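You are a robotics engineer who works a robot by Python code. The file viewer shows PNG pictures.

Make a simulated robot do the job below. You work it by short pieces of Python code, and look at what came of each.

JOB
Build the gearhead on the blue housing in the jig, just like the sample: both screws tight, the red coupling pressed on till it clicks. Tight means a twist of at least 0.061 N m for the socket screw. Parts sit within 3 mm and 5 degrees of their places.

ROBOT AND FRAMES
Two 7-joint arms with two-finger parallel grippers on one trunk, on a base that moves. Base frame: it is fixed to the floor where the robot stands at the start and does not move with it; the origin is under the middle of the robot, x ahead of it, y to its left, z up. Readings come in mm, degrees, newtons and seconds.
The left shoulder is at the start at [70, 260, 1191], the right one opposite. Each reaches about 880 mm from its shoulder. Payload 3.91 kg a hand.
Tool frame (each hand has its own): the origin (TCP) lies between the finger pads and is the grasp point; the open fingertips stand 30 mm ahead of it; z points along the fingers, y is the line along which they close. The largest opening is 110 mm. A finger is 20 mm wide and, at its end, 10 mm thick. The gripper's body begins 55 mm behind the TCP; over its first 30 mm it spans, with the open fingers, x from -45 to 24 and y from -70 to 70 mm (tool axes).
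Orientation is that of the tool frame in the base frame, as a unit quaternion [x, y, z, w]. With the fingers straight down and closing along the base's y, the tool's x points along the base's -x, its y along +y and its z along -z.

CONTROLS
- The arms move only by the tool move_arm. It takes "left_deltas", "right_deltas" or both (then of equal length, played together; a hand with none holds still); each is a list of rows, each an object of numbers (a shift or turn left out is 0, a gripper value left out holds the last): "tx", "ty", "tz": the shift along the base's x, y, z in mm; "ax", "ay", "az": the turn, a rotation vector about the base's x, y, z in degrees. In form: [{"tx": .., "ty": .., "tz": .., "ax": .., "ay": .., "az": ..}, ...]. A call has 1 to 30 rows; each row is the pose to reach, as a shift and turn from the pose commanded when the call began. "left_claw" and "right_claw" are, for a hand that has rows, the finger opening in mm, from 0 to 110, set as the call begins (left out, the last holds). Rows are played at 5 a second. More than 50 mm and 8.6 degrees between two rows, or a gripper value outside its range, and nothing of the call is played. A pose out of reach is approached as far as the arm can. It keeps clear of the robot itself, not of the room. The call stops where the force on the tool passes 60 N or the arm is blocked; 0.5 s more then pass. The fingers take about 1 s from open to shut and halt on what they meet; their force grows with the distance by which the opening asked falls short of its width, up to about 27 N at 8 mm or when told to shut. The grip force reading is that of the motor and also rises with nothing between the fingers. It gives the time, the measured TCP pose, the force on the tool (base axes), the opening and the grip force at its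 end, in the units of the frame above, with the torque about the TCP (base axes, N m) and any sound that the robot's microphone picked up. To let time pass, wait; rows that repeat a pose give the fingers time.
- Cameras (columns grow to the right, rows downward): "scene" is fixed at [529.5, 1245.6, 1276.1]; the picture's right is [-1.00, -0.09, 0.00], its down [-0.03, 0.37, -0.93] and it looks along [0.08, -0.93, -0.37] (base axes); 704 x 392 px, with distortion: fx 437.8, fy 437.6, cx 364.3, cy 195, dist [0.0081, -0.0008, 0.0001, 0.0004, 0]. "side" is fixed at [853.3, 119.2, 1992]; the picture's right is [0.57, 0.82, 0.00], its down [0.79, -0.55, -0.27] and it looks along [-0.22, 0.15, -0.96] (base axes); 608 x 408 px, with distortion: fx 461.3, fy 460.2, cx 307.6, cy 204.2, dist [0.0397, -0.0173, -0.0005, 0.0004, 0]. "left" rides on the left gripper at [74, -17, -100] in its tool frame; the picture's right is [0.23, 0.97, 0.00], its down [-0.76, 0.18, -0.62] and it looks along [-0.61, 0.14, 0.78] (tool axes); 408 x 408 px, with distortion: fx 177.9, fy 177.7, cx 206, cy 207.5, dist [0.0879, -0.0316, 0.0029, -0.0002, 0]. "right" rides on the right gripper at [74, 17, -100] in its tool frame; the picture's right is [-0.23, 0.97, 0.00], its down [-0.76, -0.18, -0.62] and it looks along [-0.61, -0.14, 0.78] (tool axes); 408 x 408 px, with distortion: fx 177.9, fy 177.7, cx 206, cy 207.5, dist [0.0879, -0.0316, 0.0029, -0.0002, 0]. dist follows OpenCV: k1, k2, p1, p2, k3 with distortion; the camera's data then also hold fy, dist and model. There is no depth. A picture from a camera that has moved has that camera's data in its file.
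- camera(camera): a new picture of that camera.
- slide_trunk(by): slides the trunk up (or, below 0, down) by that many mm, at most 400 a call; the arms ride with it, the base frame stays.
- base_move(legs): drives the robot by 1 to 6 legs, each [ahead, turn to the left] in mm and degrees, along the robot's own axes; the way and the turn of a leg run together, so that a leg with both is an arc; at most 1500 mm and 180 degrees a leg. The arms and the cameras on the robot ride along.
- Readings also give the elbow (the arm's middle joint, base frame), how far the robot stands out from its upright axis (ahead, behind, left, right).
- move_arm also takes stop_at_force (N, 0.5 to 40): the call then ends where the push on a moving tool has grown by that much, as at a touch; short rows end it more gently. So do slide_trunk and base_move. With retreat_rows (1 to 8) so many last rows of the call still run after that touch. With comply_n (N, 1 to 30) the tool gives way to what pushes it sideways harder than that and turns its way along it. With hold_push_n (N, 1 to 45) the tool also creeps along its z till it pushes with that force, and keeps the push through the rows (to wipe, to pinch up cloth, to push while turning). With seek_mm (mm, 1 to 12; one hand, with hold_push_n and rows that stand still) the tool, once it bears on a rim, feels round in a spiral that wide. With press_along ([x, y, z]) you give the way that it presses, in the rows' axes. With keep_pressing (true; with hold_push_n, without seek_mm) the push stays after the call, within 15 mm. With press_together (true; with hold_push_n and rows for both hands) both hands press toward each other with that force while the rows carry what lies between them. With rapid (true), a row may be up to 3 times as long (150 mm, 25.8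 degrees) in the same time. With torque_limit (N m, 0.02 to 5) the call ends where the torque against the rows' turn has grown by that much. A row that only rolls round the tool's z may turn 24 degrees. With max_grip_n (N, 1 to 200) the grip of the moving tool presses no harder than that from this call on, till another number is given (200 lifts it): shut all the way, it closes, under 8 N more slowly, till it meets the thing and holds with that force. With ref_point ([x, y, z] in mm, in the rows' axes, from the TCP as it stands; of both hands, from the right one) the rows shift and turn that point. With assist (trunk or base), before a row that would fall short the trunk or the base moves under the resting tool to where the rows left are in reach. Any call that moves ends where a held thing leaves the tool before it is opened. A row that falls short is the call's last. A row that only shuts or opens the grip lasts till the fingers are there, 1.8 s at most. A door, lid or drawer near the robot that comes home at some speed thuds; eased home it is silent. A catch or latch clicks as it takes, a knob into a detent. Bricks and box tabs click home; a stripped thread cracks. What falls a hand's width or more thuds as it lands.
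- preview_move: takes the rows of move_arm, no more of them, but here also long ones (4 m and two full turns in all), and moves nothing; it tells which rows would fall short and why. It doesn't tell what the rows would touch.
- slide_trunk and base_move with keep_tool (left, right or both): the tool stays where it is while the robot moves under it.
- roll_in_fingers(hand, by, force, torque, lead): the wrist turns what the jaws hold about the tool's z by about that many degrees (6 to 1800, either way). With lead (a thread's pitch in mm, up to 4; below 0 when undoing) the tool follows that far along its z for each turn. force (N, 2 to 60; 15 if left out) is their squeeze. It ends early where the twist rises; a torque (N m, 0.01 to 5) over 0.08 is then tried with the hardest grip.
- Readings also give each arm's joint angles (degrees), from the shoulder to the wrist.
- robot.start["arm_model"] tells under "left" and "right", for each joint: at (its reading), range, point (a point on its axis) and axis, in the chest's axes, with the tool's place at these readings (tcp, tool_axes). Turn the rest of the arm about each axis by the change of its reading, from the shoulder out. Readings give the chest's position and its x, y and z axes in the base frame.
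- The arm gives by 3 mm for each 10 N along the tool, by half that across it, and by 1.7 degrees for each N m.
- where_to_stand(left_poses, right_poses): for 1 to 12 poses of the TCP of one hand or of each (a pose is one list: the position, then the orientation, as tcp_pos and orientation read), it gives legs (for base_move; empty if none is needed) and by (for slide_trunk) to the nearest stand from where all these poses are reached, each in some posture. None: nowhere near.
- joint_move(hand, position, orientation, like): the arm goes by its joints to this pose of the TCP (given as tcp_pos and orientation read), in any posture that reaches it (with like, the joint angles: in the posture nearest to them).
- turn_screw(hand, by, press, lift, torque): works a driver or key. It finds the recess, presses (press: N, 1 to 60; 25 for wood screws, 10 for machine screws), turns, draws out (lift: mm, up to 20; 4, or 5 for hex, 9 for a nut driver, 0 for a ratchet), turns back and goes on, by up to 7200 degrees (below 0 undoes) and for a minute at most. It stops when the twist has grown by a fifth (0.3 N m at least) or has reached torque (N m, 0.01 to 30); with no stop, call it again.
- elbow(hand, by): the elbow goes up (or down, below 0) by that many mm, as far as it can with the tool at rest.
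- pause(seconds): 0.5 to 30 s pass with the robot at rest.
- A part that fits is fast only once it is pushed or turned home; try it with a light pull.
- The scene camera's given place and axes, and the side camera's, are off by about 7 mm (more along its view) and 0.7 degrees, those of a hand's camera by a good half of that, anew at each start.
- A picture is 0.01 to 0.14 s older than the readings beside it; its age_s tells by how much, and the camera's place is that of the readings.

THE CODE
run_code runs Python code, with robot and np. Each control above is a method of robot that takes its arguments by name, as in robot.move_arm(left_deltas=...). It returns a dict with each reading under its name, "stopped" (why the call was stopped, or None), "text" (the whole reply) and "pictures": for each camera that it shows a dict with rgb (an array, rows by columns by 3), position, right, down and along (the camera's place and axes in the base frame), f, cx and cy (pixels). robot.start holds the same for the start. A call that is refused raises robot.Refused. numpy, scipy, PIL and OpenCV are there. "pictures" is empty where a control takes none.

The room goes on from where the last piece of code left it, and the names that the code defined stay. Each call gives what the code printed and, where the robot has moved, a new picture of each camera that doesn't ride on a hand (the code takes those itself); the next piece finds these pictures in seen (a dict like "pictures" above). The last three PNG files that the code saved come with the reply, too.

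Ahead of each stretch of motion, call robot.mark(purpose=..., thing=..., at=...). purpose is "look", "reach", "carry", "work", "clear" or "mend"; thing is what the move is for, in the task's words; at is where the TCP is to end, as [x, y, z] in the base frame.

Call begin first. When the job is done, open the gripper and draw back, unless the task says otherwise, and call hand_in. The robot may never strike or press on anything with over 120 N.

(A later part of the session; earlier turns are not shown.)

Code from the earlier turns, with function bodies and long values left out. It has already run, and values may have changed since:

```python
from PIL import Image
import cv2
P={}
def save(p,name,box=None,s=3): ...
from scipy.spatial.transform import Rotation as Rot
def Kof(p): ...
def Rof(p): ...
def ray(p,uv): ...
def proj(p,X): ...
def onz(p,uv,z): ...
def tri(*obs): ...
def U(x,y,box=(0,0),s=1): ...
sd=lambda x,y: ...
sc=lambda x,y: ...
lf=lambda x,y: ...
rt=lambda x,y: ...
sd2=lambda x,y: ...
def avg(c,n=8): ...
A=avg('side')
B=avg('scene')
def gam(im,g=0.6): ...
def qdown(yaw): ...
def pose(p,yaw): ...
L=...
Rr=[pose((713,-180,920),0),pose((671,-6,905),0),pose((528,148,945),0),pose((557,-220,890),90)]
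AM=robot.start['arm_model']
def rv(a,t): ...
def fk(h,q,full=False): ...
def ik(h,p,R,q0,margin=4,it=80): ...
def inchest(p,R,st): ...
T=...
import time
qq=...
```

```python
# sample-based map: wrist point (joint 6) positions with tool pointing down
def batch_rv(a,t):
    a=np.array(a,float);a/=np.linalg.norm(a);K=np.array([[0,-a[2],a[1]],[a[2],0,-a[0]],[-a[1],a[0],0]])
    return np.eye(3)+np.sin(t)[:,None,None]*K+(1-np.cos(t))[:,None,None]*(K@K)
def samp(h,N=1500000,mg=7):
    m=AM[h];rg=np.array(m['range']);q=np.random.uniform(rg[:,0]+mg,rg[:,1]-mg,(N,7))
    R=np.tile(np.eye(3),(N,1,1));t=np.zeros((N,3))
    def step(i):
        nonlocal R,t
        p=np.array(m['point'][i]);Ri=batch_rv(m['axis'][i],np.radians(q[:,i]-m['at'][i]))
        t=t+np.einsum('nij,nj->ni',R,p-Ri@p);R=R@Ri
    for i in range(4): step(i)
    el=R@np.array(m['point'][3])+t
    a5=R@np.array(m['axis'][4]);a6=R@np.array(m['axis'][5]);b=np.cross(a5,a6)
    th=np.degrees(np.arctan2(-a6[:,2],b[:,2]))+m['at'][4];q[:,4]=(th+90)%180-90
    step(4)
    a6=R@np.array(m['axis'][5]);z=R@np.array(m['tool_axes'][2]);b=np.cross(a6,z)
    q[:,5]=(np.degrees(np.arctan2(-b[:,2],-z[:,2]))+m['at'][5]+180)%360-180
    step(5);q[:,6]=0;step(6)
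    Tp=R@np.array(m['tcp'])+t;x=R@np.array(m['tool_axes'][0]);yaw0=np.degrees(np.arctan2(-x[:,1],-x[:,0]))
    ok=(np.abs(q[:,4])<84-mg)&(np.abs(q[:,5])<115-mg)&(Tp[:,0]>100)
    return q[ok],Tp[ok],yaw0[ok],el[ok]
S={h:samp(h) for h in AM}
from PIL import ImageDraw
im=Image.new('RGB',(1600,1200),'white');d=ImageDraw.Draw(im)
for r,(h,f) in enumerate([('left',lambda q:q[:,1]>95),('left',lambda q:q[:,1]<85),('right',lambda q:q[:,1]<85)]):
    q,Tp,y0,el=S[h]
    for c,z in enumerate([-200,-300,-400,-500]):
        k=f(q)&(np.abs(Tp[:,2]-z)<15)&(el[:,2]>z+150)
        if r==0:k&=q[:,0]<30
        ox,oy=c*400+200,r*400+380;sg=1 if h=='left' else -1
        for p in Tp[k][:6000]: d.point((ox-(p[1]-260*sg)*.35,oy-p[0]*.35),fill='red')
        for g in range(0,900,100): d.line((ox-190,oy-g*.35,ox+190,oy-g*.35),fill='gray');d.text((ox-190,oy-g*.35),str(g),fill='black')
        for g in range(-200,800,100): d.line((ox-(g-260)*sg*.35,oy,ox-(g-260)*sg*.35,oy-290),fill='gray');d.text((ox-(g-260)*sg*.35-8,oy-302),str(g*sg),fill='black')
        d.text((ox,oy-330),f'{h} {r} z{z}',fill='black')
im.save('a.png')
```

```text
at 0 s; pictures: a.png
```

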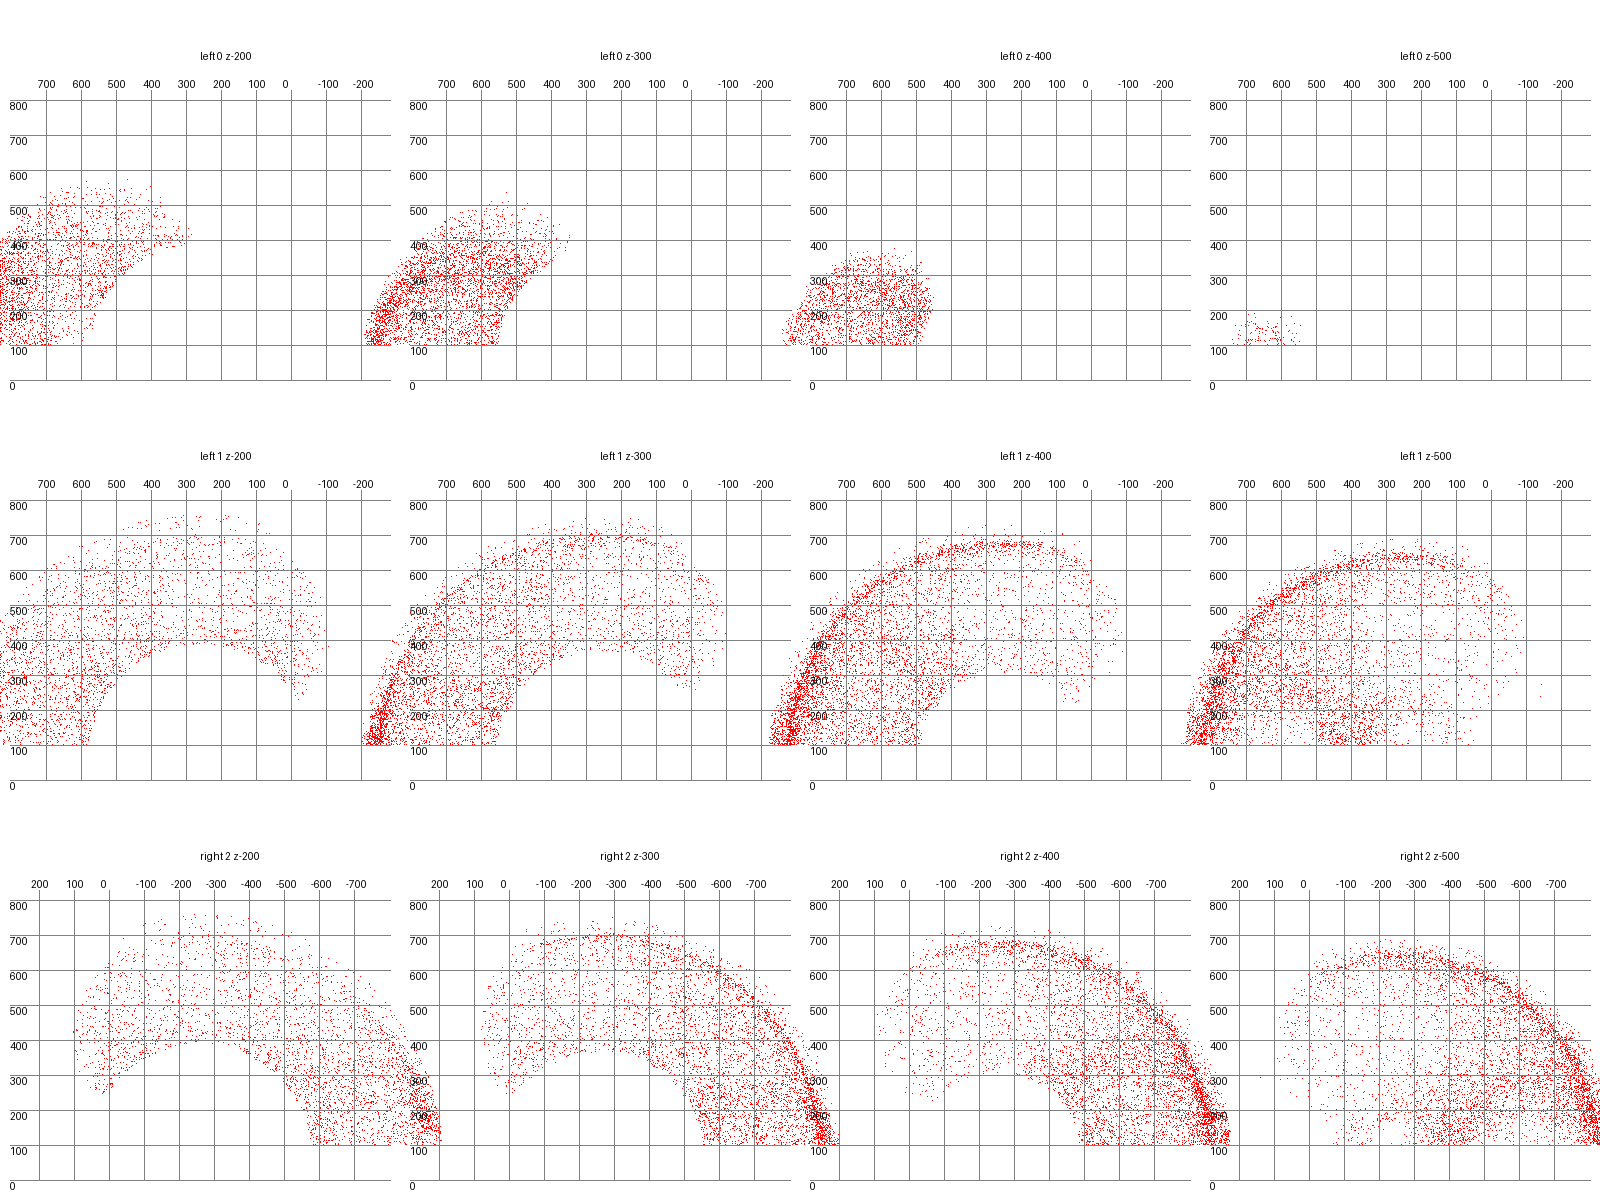

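```python
from scipy.spatial import cKDTree
S={h:[np.concatenate(x) for x in zip(*[samp(h,1500000,3) for _ in range(3)])] for h in AM}
TR={}
for h in AM:
    q,Tp,y0,el=S[h];k=(q[:,1]<88)&(el[:,2]>Tp[:,2]+150)&(Tp[:,2]<0);S[h]=[x[k] for x in S[h]]
    rg=np.array(AM[h]['range']);q=S[h][0]
    S[h].append(np.minimum(q-rg[:,0],rg[:,1]-q)[:,:6].min(1));TR[h]=cKDTree(S[h][1]);print(len(q))
def best(h,p,st):
    pc,_=inchest(p,np.eye(3),st);i=TR[h].query_ball_point(pc,18)
    if not i: return 0,None,None
    j=i[np.argmax(S[h][4][i])];return S[h][4][j],S[h][0][j],S[h][2][j]
res=[]
for x in range(80,281,25):
  for y in range(100,301,25):
    for hd in (-20,-15,-10,-5,0,5):
      for z in (1290,1330,1370,1410):
        ms=[best(h,p,(x,y,hd,z))[0] for h,n,p in T];res.append((min(ms),(x,y,hd,z),np.round(ms)))
res.sort(key=lambda r:-r[0]-.3*min(r[2][3],r[2][10]))
print([n for h,n,p in T])
for r in res[:20]:print(r[1],r[2])
for h,n,p in T: print(n,best(h,p,res[0][1]))
```

```text
738897
739200
['p2', 'p3', 'p1', 'hous', 'sun', 'carr', 'ring', 'coup', 'scr', 'cov', 'hous', 'key']
(105, 225, -10, 1410) [35. 30. 36. 19. 19. 28. 23. 24. 28. 26. 19. 30.]
(105, 250, -15, 1410) [36. 36. 34. 21. 19. 28. 27. 22. 19. 21. 18. 30.]
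(105, 200, -10, 1410) [35. 23. 36. 21. 20. 28. 27. 25. 30. 24. 18. 30.]
(155, 250, -15, 1410) [40. 35. 36. 20. 17. 27. 24. 19. 30. 27. 19. 32.]
(130, 200, -5, 1410) [34. 26. 36. 17. 19. 28. 28. 24. 29. 23. 19. 31.]
(130, 225, -10, 1410) [37. 34. 34. 17. 17. 24. 25. 23. 28. 26. 19. 32.]
(130, 250, -10, 1410) [36. 36. 34. 17. 18. 28. 28. 24. 32. 21. 22. 31.]
(130, 275, -20, 1410) [41. 36. 36. 22. 16. 28. 26. 23. 21. 19. 18. 30.]
(130, 175, -5, 1410) [32. 19. 36. 18. 17. 28. 29. 23. 26. 27. 17. 27.]
(130, 200, -10, 1410) [37. 34. 36. 22. 17. 29. 27. 23. 30. 27. 17. 32.]
(155, 275, -20, 1410) [42. 37. 38. 20. 17. 28. 24. 19. 23. 23. 17. 30.]
(155, 175, -5, 1410) [35. 33. 33. 20. 16. 25. 26. 23. 28. 26. 18. 30.]
(155, 225, -10, 1410) [37. 35. 34. 17. 16. 27. 26. 21. 26. 23. 21. 31.]
(80, 225, -10, 1370) [32. 25. 33. 20. 15. 25. 21. 24. 23. 25. 20. 28.]
(180, 275, -20, 1410) [45. 37. 35. 19. 16. 27. 25. 19. 30. 23. 19. 30.]
(80, 250, -10, 1370) [34. 26. 31. 18. 16. 27. 25. 23. 28. 23. 22. 30.]
(155, 275, -15, 1410) [37. 35. 38. 17. 16. 27. 26. 19. 31. 26. 22. 31.]
(155, 300, -20, 1410) [42. 37. 35. 17. 16. 23. 26. 19. 20. 24. 19. 31.]
(130, 225, -15, 1410) [38. 35. 38. 22. 16. 29. 27. 23. 23. 23. 17. 30.]
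(180, 150, 0, 1410) [34. 34. 34. 18. 16. 27. 26. 22. 24. 28. 17. 32.]
p2 (np.float64(35.06345904233234), array([ 34.85,  25.35,  36.18,  38.38,  17.91, -79.94,   0.  ]), np.float64(60.72878046177433))
p3 (np.float64(29.961849177943062), array([ 41.14,  20.27,  22.17,  31.96,   1.67, -77.01,   0.  ]), np.float64(31.316887334543416))
p1 (np.float64(35.74326740915035), array([  65.01,   55.27, -111.26,   88.15,  -47.47,  -12.67,    0.  ]), np.float64(-120.73293638820637))
hous (np.float64(18.613258582907058), array([  75.64,   -4.39, -116.38,   83.38,  -63.37,  -11.41,    0.  ]), np.float64(-178.42348437594543))
sun (np.float64(18.966647114004843), array([  62.11,   23.77, -125.24,  125.03,  -64.08,  -47.02,    0.  ]), np.float64(171.656221798893))
carr (np.float64(27.643379056281546), array([  77.73,   37.26, -119.36,   98.38,  -54.61,  -14.67,    0.  ]), np.float64(-149.02097213073046))
ring (np.float64(22.98711334134083), array([  66.51,   30.76, -113.37,  107.59,  -61.01,  -29.53,    0.  ]), np.float64(-163.36324058767443))
coup (np.float64(23.601904451302914), array([  70.18,    8.03, -123.4 ,  107.42,  -60.39,  -29.15,    0.  ]), np.float64(172.49841963814387))
scr (np.float64(27.506678599667417), array([ 51.82,   9.63,  -6.96,  29.51, -52.43, -75.55,   0.  ]), np.float64(48.28091277796573))
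cov (np.float64(26.050320866867573), array([  74.18,    5.69, -116.85,   53.54,  -57.95,    3.12,    0.  ]), np.float64(142.53425335617604))
hous (np.float64(18.627254544392294), array([  81.7 ,   -4.37, -124.86,   87.04,  -55.47,   -6.6 ,    0.  ]), np.float64(-178.0422067154946))
key (np.float64(30.403039449746515), array([  71.56,   37.52, -112.69,   74.55,  -53.6 ,   -5.57,    0.  ]), np.float64(128.2170268622623))
at 0 s; pictures: none, as the robot has not moved
```

```python
def show(r,h=None):
    for hh in ([h] if h else ['left','right']):
        R=Rot.from_quat(r[hh+'_orientation']);e=(R*Rot.from_quat([0,1,0,0]).inv()).as_euler('zyx',degrees=True)
        print(hh,'t',r['time'],'pos',np.array(r[hh+'_tcp_pos']),'yaw,ry,rx',e,'F',np.array(r[hh+'_ft_force']),'M',r[hh+'_wrist_torque'],'w',r[hh+'_grip_width'],'gf',r[hh+'_gripper_force'],'q',np.round(r[hh+'_joint angles']))
    known=('time','left_','right_','trunk travel','robot x','stands out','chest ')
    for l in r['text'].split('\n'):
        if l.strip() and (not l.startswith(known) or 'mean' in l): print('   >>',l)
    if r['stopped']: print('STOPPED',r['stopped'])
robot.mark(purpose='reach',thing='gearhead parts on the bench',at=[639,591,1207])
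r=robot.base_move(legs=[[0,58.8],[251,0],[0,-68.8]]);print(r['text'])
```

```text
time: 7.6
left_tcp_pos: [643.2, 589.4, 1205.4]
left_orientation: [0.091, 0.996, 0.0, 0.002]
left_ft_force: [-0.1, -0.2, -0.5]
left_wrist_torque: [-0.04, 0.01, -0.02]
left_grip_width: 110.0
left_gripper_force: 0.0
left_joint angles: [-16.4, 141.2, 21.1, 101.4, -73.8, 46.3, 125.9]
left_elbow: [403.3, 663.6, 1472.5]
right_tcp_pos: [439.3, 148.8, 1228.8]
right_orientation: [0.093, 0.996, 0.001, 0.0]
right_ft_force: [0.2, -0.3, -0.9]
right_wrist_torque: [0.0, -0.01, 0.0]
right_grip_width: 110.0
right_gripper_force: 0.1
right_joint angles: [136.1, 5.2, -77.9, 113.2, -82.3, 47.9, -153.3]
right_elbow: [405.8, -103.3, 1468.0]
trunk travel left (down, up): [-701.0, 239.0]
robot x, y, heading: [131.5, 215.3, -10.8]
stands out: [490.0, 284.0, 571.0, 334.0]
chest position: [131.5, 218.3, 1190.9]
chest axes: [[0.983, -0.1836, 0.0], [0.1836, 0.983, -0.0007], [0.0001, 0.0007, 1.0]]
at 8 s; pictures: scene, side
```

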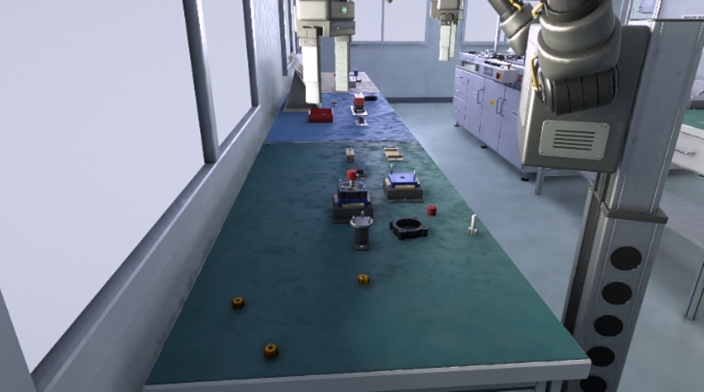

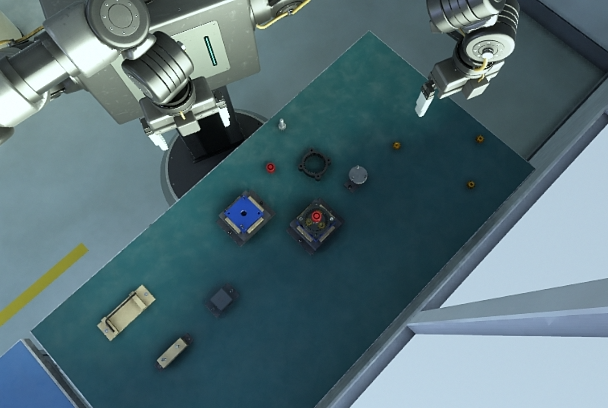

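```python
import pickle
last=r
PICS={'l0':P['left'],'r0':P['right']}
for k,h in (('l0','left'),('r0','right')):
    PICS[k].update(hand=h,tcp=np.array(robot.start[h+'_tcp_pos']),quat=np.array(robot.start[h+'_orientation']),w=110.)
def snap(h,name,n=4):
    rs=[robot.camera(camera=h) for i in range(n)];ps=[x['pictures'][h] for x in rs]
    p=dict(ps[-1]);p['rgb']=np.mean([q['rgb'].astype(float) for q in ps[1:]],0).round().astype(np.uint8)
    src=rs[-1] if h+'_tcp_pos' in rs[-1] else last
    p.update(hand=h,tcp=np.array(src[h+'_tcp_pos']),quat=np.array(src[h+'_orientation']),w=src[h+'_grip_width'])
    PICS[name]=p;return p
print(robot.camera(camera='left')['text'])
snap('left','l1');snap('right','r1')
save(gam(PICS['l1']['rgb'],.8),'a.png',(0,0,408,280),3)
save(gam(PICS['r1']['rgb'],.8),'b.png',(0,0,408,280),3)
def tobase(Tp,R,st):
    Rb=rv([0,0,1],np.radians(st[2]));return Rb@Tp+[st[0],st[1],st[3]],Rb@R
for zt,tgt in ((1390,(608,470,1100)),):
  st=(131.5,218.3,-10.6,zt)
  for yaw in (-60,-90,-120):
    q1,e=ik('left',*inchest(tgt,qdown(yaw).as_matrix(),st),[90,45,-115,110,-60,0,60],margin=15);print(yaw,q1,e)
    q0=np.array(r['left_joint angles'])
    for s in np.linspace(0,1,7):
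        Tp,R=tobase(*fk('left',q0+(q1-q0)*s),st);print('   ',Tp,R[:,2])
```

```text
taken
-60 [ 107.01   49.77 -121.5   124.65  -68.78   -1.16  112.24] 0.01814134175157387
    [ 644.62  589.14 1405.55] [-0.  0. -1.]
    [ 589.23  712.31 1351.66] [ 0.08 -0.11 -0.99]
    [ 553.66  731.42 1241.2 ] [ 0.07 -0.27 -0.96]
    [ 555.44  661.05 1141.45] [ 0.   -0.41 -0.91]
    [ 570.72  556.96 1089.98] [-0.1  -0.43 -0.9 ]
    [ 583.68  481.12 1079.76] [-0.13 -0.28 -0.95]
    [ 607.99  469.99 1100.  ] [ 0. -0. -1.]
-90 [ 106.95   49.79 -121.41  124.64  -68.85   -1.16   82.23] 0.007810354057407028
    [ 644.62  589.14 1405.55] [-0.  0. -1.]
    [ 589.24  712.28 1351.69] [ 0.08 -0.11 -0.99]
    [ 553.65  731.45 1241.29] [ 0.07 -0.27 -0.96]
    [ 555.4   661.18 1141.55] [ 0.   -0.41 -0.91]
    [ 570.68  557.16 1090.04] [-0.1  -0.43 -0.9 ]
    [ 583.68  481.28 1079.79] [-0.13 -0.28 -0.95]
    [ 607.99  470.   1100.  ] [-0. -0. -1.]
-120 [ 106.85   49.82 -121.25  124.63  -68.95   -1.17   52.22] 0.001403152324767816
    [ 644.62  589.14 1405.55] [-0.  0. -1.]
    [ 589.26  712.24 1351.75] [ 0.08 -0.11 -0.99]
    [ 553.63  731.5  1241.44] [ 0.07 -0.27 -0.96]
    [ 555.32  661.4  1141.71] [ 0.   -0.41 -0.91]
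    [ 570.62  557.49 1090.13] [-0.1  -0.43 -0.9 ]
    [ 583.68  481.55 1079.83] [-0.13 -0.28 -0.95]
    [ 608.  470. 1100.] [ 0. -0. -1.]
at 8 s; pictures: a.png, b.png
```

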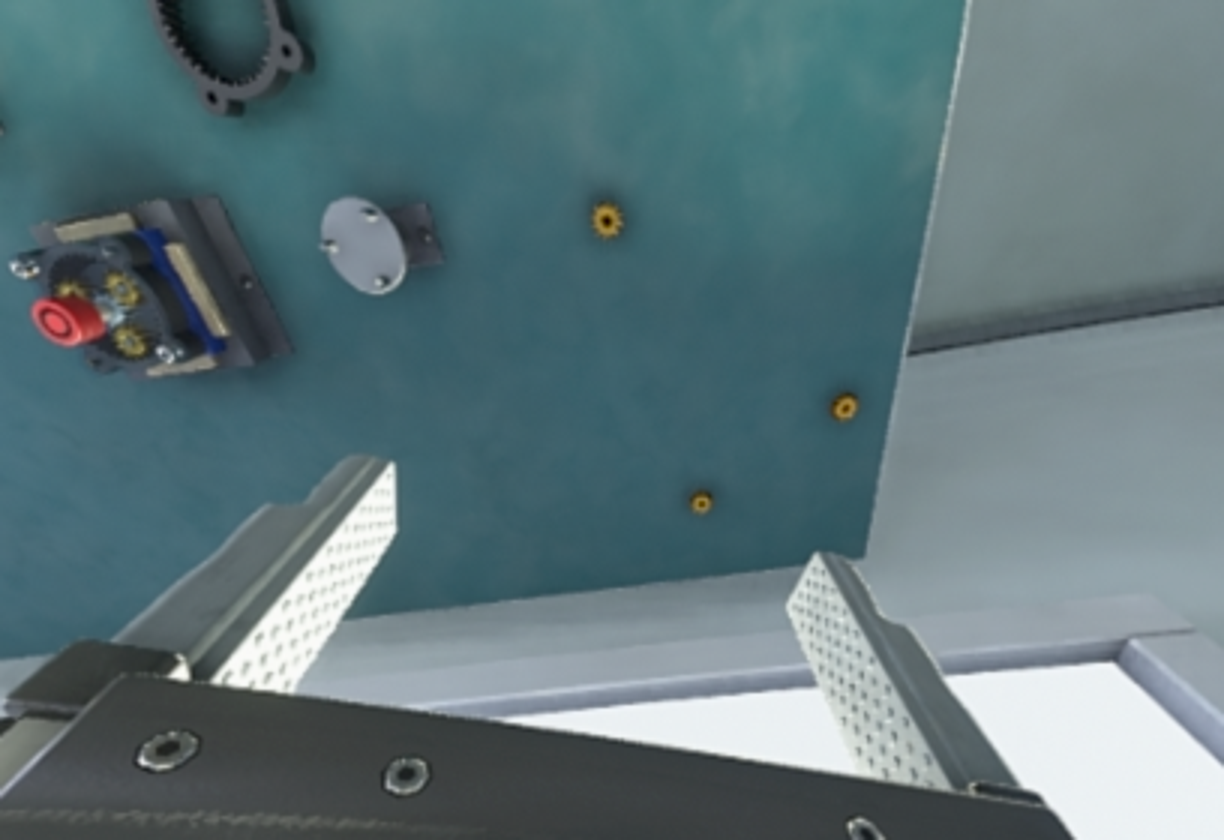

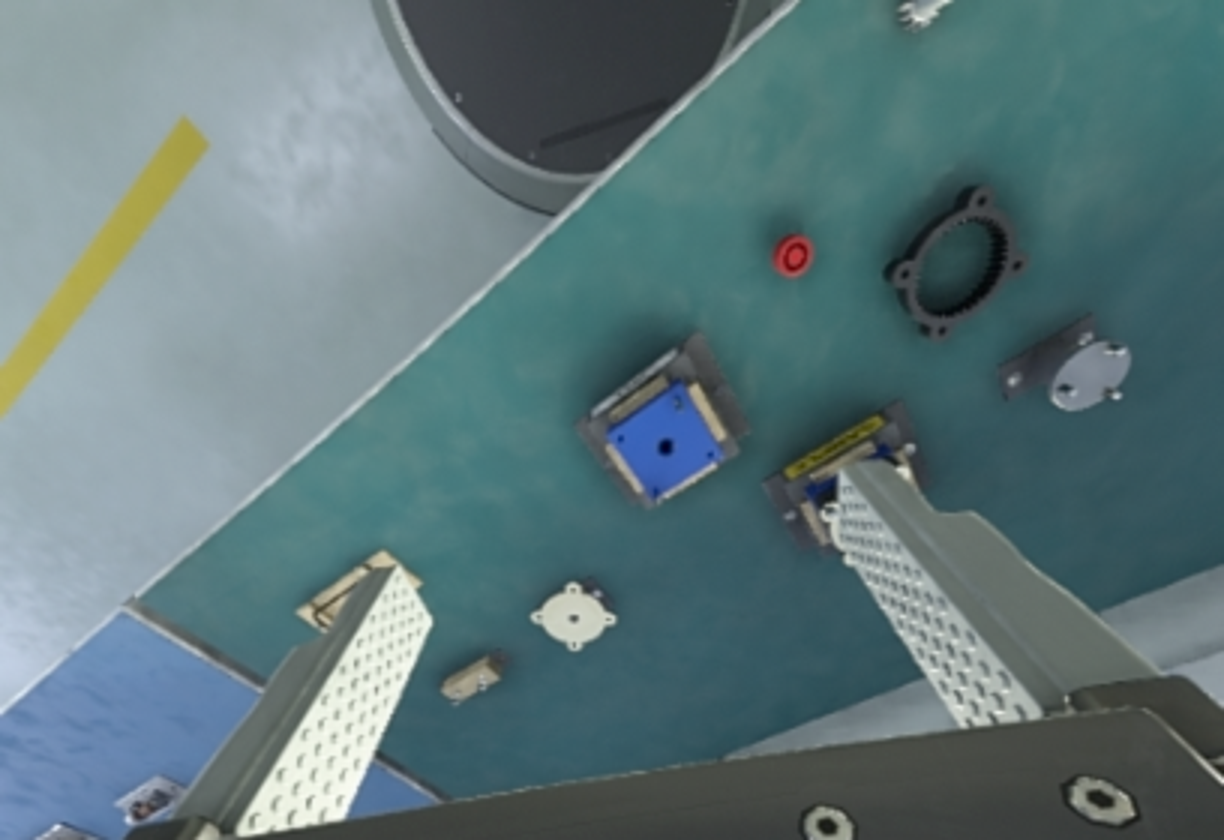

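```python
robot.mark(purpose='reach',thing='planet carrier',at=[600,500,1110])
r=robot.slide_trunk(by=200,keep_tool='right');show(r);last=r
st=(131.5,218.3,-10.6,r['chest position'][2]);print(st)
tgt=(600,500,1110)
q1,e=ik('left',*inchest(tgt,qdown(-90).as_matrix(),st),[90,45,-115,110,-60,0,60],margin=15);print(q1,e)
try:
    r=robot.joint_move(hand='left',position=list(map(float,tgt)),orientation=pose(tgt,-90)[3:],like=list(map(float,q1)));show(r);last=r
    snap('left','l2');save(gam(PICS['l2']['rgb'],.8),'a.png',(0,0,408,280),3)
except robot.Refused as ex: print(ex)
```

```text
left t 11.3 pos [ 644.6  590.3 1406.7] yaw,ry,rx [-10.44  -0.23  -0.02] F [ 0.1 -0.4 -0.4] M [0.0, 0.0, 0.02] w 110.0 gf 0.1 q [-16. 141.  21. 102. -74.  46. 126.]
right t 11.3 pos [ 439.6  148.1 1228.3] yaw,ry,rx [-10.67  -0.01   0.11] F [ 0.7 -0.2 -0.4] M [0.02, -0.04, -0.02] w 110.0 gf 0.1 q [ 113.   -0.  -89.  130.  -75.   18. -137.]
(131.5, 218.3, -10.6, 1391.4)
[ 110.93   54.52 -124.71  126.49  -68.98   -0.42   78.83] 0.018514336323709083
left t 16.1 pos [ 599.8  500.3 1110.7] yaw,ry,rx [-90.24   0.    -0.  ] F [ 0.2 -0.5  0.6] M [0.04, 0.01, 0.04] w 110.0 gf 0.0 q [ 109.   55. -121.  126.  -71.   -0.   78.]
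right t 16.1 pos [ 440.   148.4 1228.4] yaw,ry,rx [-10.67  -0.01   0.11] F [-0.6 -0.5  0.2] M [0.0, -0.03, -0.01] w 110.0 gf 0.0 q [ 114.   -0.  -89.  130.  -75.   18. -137.]
at 16 s; pictures: scene, side, a.png
```

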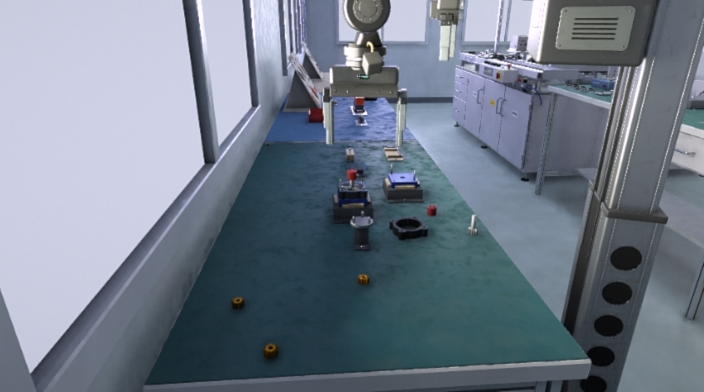

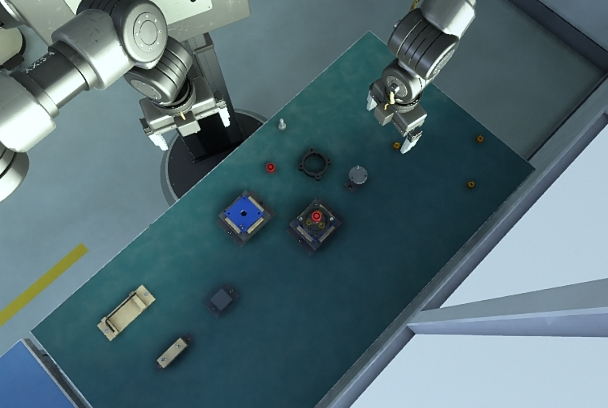

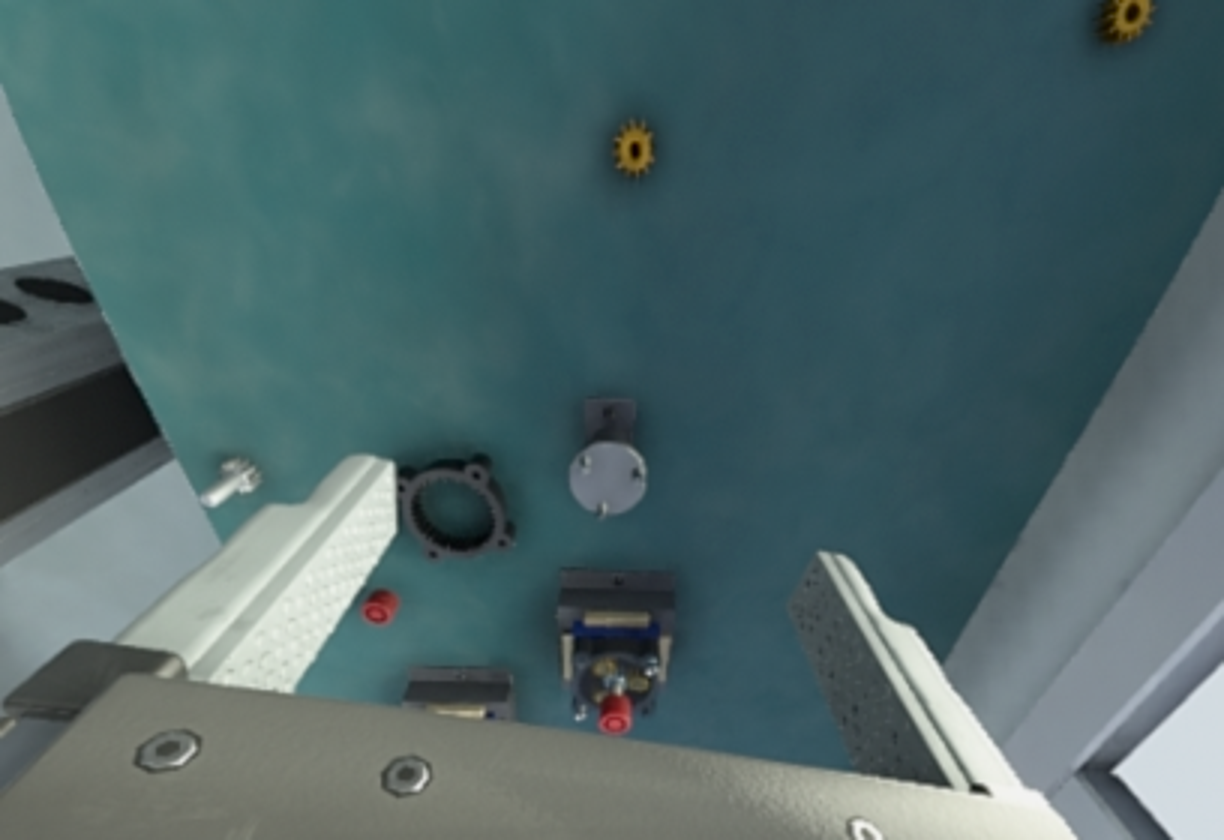

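```python
R0=Rot.from_quat([0,1,0,0])
def cur(h): return np.array(last[h+'_tcp_pos'],float),Rot.from_quat(last[h+'_orientation'])
def yawof(R): return (R*R0.inv()).as_euler('zyx',degrees=True)[0]
def wrap(a,p=360): return (a+p/2)%p-p/2
def dense(h,wps,rad=25):
    # wps: list of (pos, yaw or None); yaw is taken the short way from the last one
    p0,Rc=cur(h);y0=yawof(Rc);pts=[np.r_[p0,y0]]
    for p,y in wps:
        yy=pts[-1][3] if y is None else pts[-1][3]+wrap(y-pts[-1][3]);pts.append(np.r_[np.array(p,float),yy])
    W=np.array([1,1,1,5.]);out=[pts[0]]
    for i in range(1,len(pts)-1):
        a,b,c=pts[i-1:i+2];la=np.linalg.norm((b-a)*W);lc=np.linalg.norm((c-b)*W);rr=min(rad,la*.5,lc*.5)
        s=b+(a-b)*rr/la;e=b+(c-b)*rr/lc
        for t in np.linspace(0,1,9): out.append((1-t)**2*s+2*t*(1-t)*b+t*t*e)
    out.append(pts[-1]);out=np.array(out);L=np.r_[0,np.cumsum(np.linalg.norm(np.diff(out,axis=0)*W,axis=1)+1e-9)]
    return out,L
def ease(n):
    t=(np.arange(n)+.5);k=min(3.,n/2);v=np.minimum(1,np.minimum(t,n-t)/k);return np.cumsum(v)/v.sum()
def rows_for(h,D,n,level=True):
    out,L=D;p0,Rc=cur(h);rows=[];s=ease(n)
    fix=(qdown(out[0,3])*Rc.inv()).as_rotvec()*(1 if level else 0)
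    for u in s:
        x=np.array([np.interp(u*L[-1],L,out[:,k]) for k in range(4)])
        a=(Rot.from_euler('z',x[3]-out[0,3],degrees=True)*Rot.from_rotvec(fix*u)).as_rotvec(degrees=True);d=x[:3]-p0
        rows.append(dict(zip(('tx','ty','tz','ax','ay','az'),map(float,np.r_[d,a]))))
    return rows
def rows_ok(rows,step):
    pp=np.zeros(3);pr=Rot.identity()
    for w in rows:
        p=np.array([w['tx'],w['ty'],w['tz']]);R=Rot.from_rotvec([w['ax'],w['ay'],w['az']],degrees=True)
        if np.linalg.norm(p-pp)>step or np.degrees((R*pr.inv()).magnitude())>8.4: return False
        pp,pr=p,R
    return True
def go(left=None,right=None,step=42,level=True,preview=False,rad=25,nmin=2,hold=0,**kw):
    global last
    D={h:dense(h,w,rad) for h,w in (('left',left),('right',right)) if w}
    for n in range(nmin,31):
        RW={h+'_deltas':rows_for(h,D[h],n,level) for h in D}
        if all(rows_ok(x,step) for x in RW.values()): break
    else: raise Exception('too long')
    for k in RW: RW[k]=(RW[k]+[RW[k][-1]]*hold)[:30]
    if preview: print(n,robot.preview_move(**RW)['text']);return
    last=robot.move_arm(**RW,**kw)
    for h in D: show(last,h)
    return last
l1=lambda x,y:(PICS['l1'],U(x,y,(0,0),3));l2=lambda x,y:(PICS['l2'],U(x,y,(0,0),3));r1=lambda x,y:(PICS['r1'],U(x,y,(0,0),3))
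print(tri(l1(362,245),l2(608,479),lf(455,453)),tri(l1(607,221),l2(634,149),lf(588,446)))
go(left=[((610,438,1000),-90)],right=[((630,-50,1090),-85)],preview=True)
```

```text
(array([606.71, 434.09, 899.26]), array([3.23, 4.72, 2.22])) (array([587.81, 580.51, 859.67]), array([2.39, 5.39, 3.27]))
12 every row is in reach
at 16 s; pictures: scene, side
```

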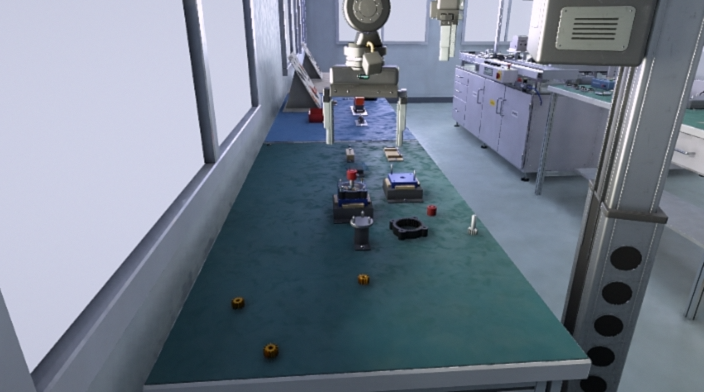

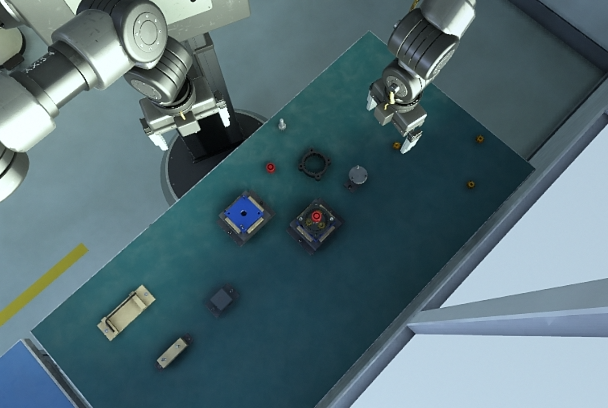

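```python
robot.mark(purpose='reach',thing='planet carrier',at=[608,436,985])
go(left=[((608,436,985),-140)],right=[((630,-50,1090),-85)],left_claw=70)
snap('left','l3');snap('right','r2')
save(gam(PICS['l3']['rgb'],.8),'a.png',(0,0,408,280),3)
save(gam(PICS['r2']['rgb'],.8),'b.png',(0,0,408,280),3)
```

```text
left t 18.9 pos [607.1 434.7 983.9] yaw,ry,rx [-139.76    0.     -0.  ] F [ 0.2 -0.1  0.5] M [-0.02, 0.0, 0.0] w 70.1 gf 0.0 q [  91.   41. -125.  114.  -58.  -13.   30.]
   >> left joints allow a turn about the tool's z of: [200.0, -140.0]
   >> right joints allow a turn about the tool's z of: [290.0, -60.0]
right t 18.9 pos [ 631.5  -50.5 1091.4] yaw,ry,rx [-85.06   0.41   0.06] F [ 0.4 -0.9  0.9] M [0.01, 0.0, -0.02] w 110.0 gf 0.0 q [ 100.   20. -114.   95.  -68.    8. -122.]
   >> left joints allow a turn about the tool's z of: [200.0, -140.0]
   >> right joints allow a turn about the tool's z of: [290.0, -60.0]
at 19 s; pictures: scene, side, a.png, b.png
```

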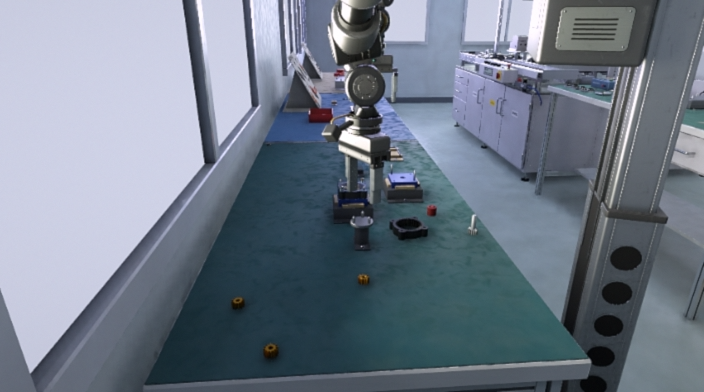

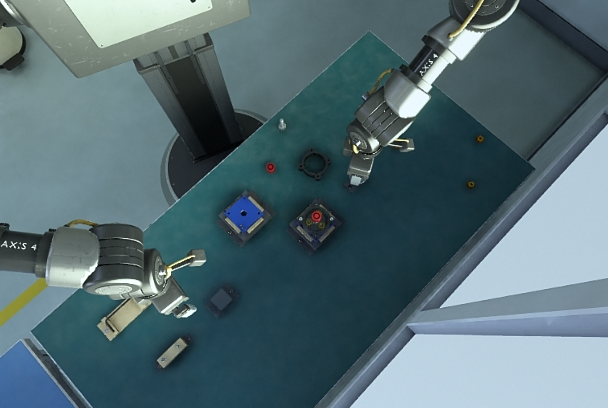

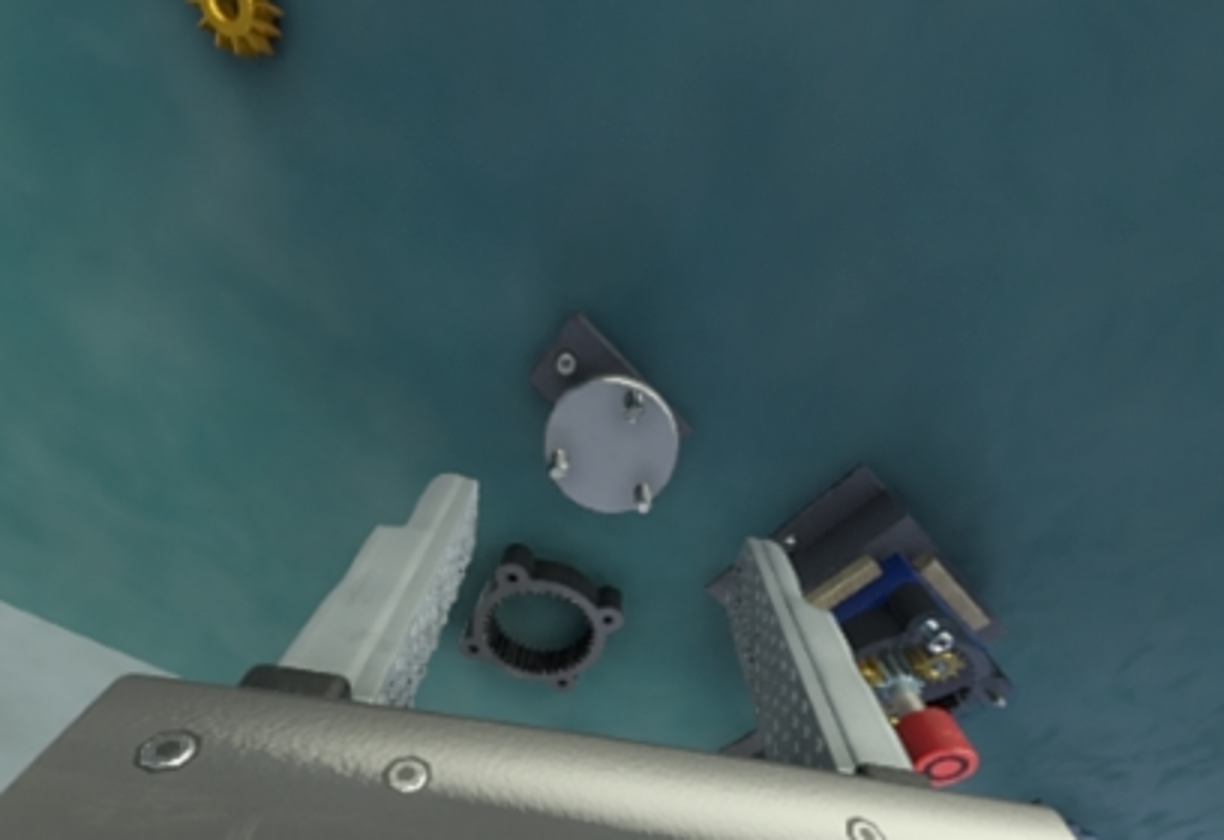

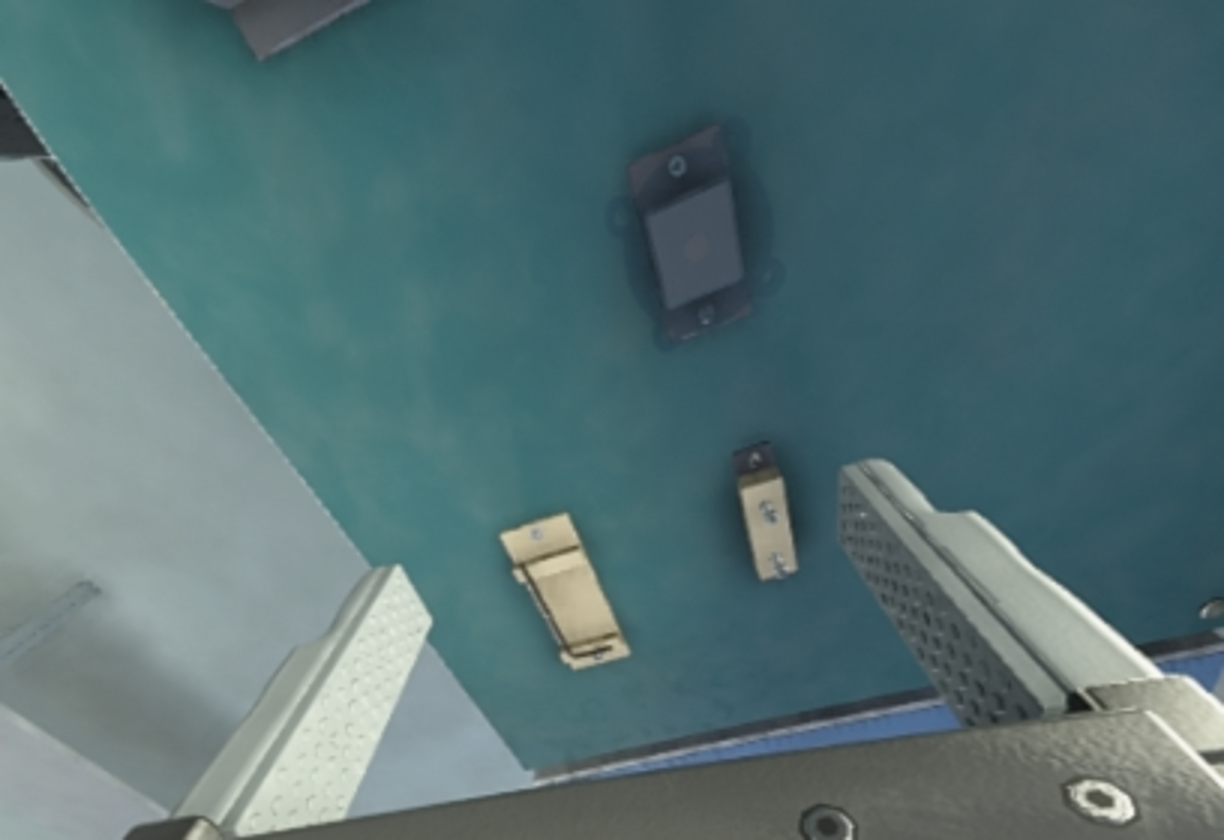

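```python
NOM={}
for h in ('left','right'):
    Rs=[];ts=[]
    for k,p in PICS.items():
        if p['hand']!=h: continue
        Rt=Rot.from_quat(p['quat']);Rs.append(Rt.inv()*Rot.from_matrix(Rof(p).T));ts.append(Rt.inv().apply(p['position']-p['tcp']));print(k,ts[-1],Rs[-1].as_rotvec(degrees=True))
    NOM[h]=(np.array([74,-17. if h=='left' else 17.,-100]),Rot.concatenate(Rs).mean())
def toolcam(p,d=np.zeros(6)):
    t,R=NOM[p['hand']];M=(R*Rot.from_rotvec(d[3:],degrees=True)).as_matrix();q=dict(p);q.update(position=t+d[:3],right=M[:,0],down=M[:,1],along=M[:,2]);return q
def view(p,box,s,lines=(),pts=(),g=.8,grid=0):
    im=Image.fromarray(gam(p['rgb'],g)).crop(box);im=im.resize((int(im.width*s),int(im.height*s)),Image.BICUBIC);d=ImageDraw.Draw(im)
    cols=['red','lime','yellow','cyan','magenta','orange']
    for i,l in enumerate(lines):
        uv=(proj(p,l)-box[:2]+.5)*s-.5;d.line([tuple(x) for x in uv],fill=cols[i%6])
    for X in pts:
        u,v=(proj(p,X)[0]-box[:2]+.5)*s-.5;d.line((u-4,v,u+4,v),fill='red');d.line((u,v-4,u,v+4),fill='red')
    return im
def tile(ims,name,cols=None):
    cols=cols or len(ims);w=max(i.width for i in ims);hh=max(i.height for i in ims);rows=-(-len(ims)//cols)
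    o=Image.new('RGB',(w*cols,hh*rows))
    for k,i in enumerate(ims): o.paste(i,(k%cols*w,k//cols*hh))
    o.save(name)
def fing(w): return [[(10,s*w/2,-25),(10,s*w/2,30),(-10,s*w/2,30),(-10,s*w/2,-25)] for s in (-1,1)]
tile([view(toolcam(PICS[k]),(80,140,320,270),5,fing(PICS[k]['w'])) for k in ('l1','l3')],'a.png',1)
tile([view(toolcam(PICS[k]),(90,140,330,270),5,fing(PICS[k]['w'])) for k in ('r0','r2')],'b.png',1)
```

```text
l0 [ 73.46 -18.45 -99.9 ] [-32.65 -25.88  73.57]
l1 [  72.19  -17.1  -101.29] [-32.27 -25.69  73.82]
l2 [ 73.13 -17.11 -99.6 ] [-32.59 -26.01  73.68]
l3 [  73.31  -16.04 -101.  ] [-32.46 -25.72  73.75]
r0 [  74.2    16.1  -100.22] [-27.41 -34.59  98.76]
r1 [  73.27   15.81 -100.16] [-27.33 -34.67  98.71]
r2 [ 72.6   16.01 -99.19] [-27.6  -34.53  98.71]
at 19 s; pictures: a.png, b.png
```

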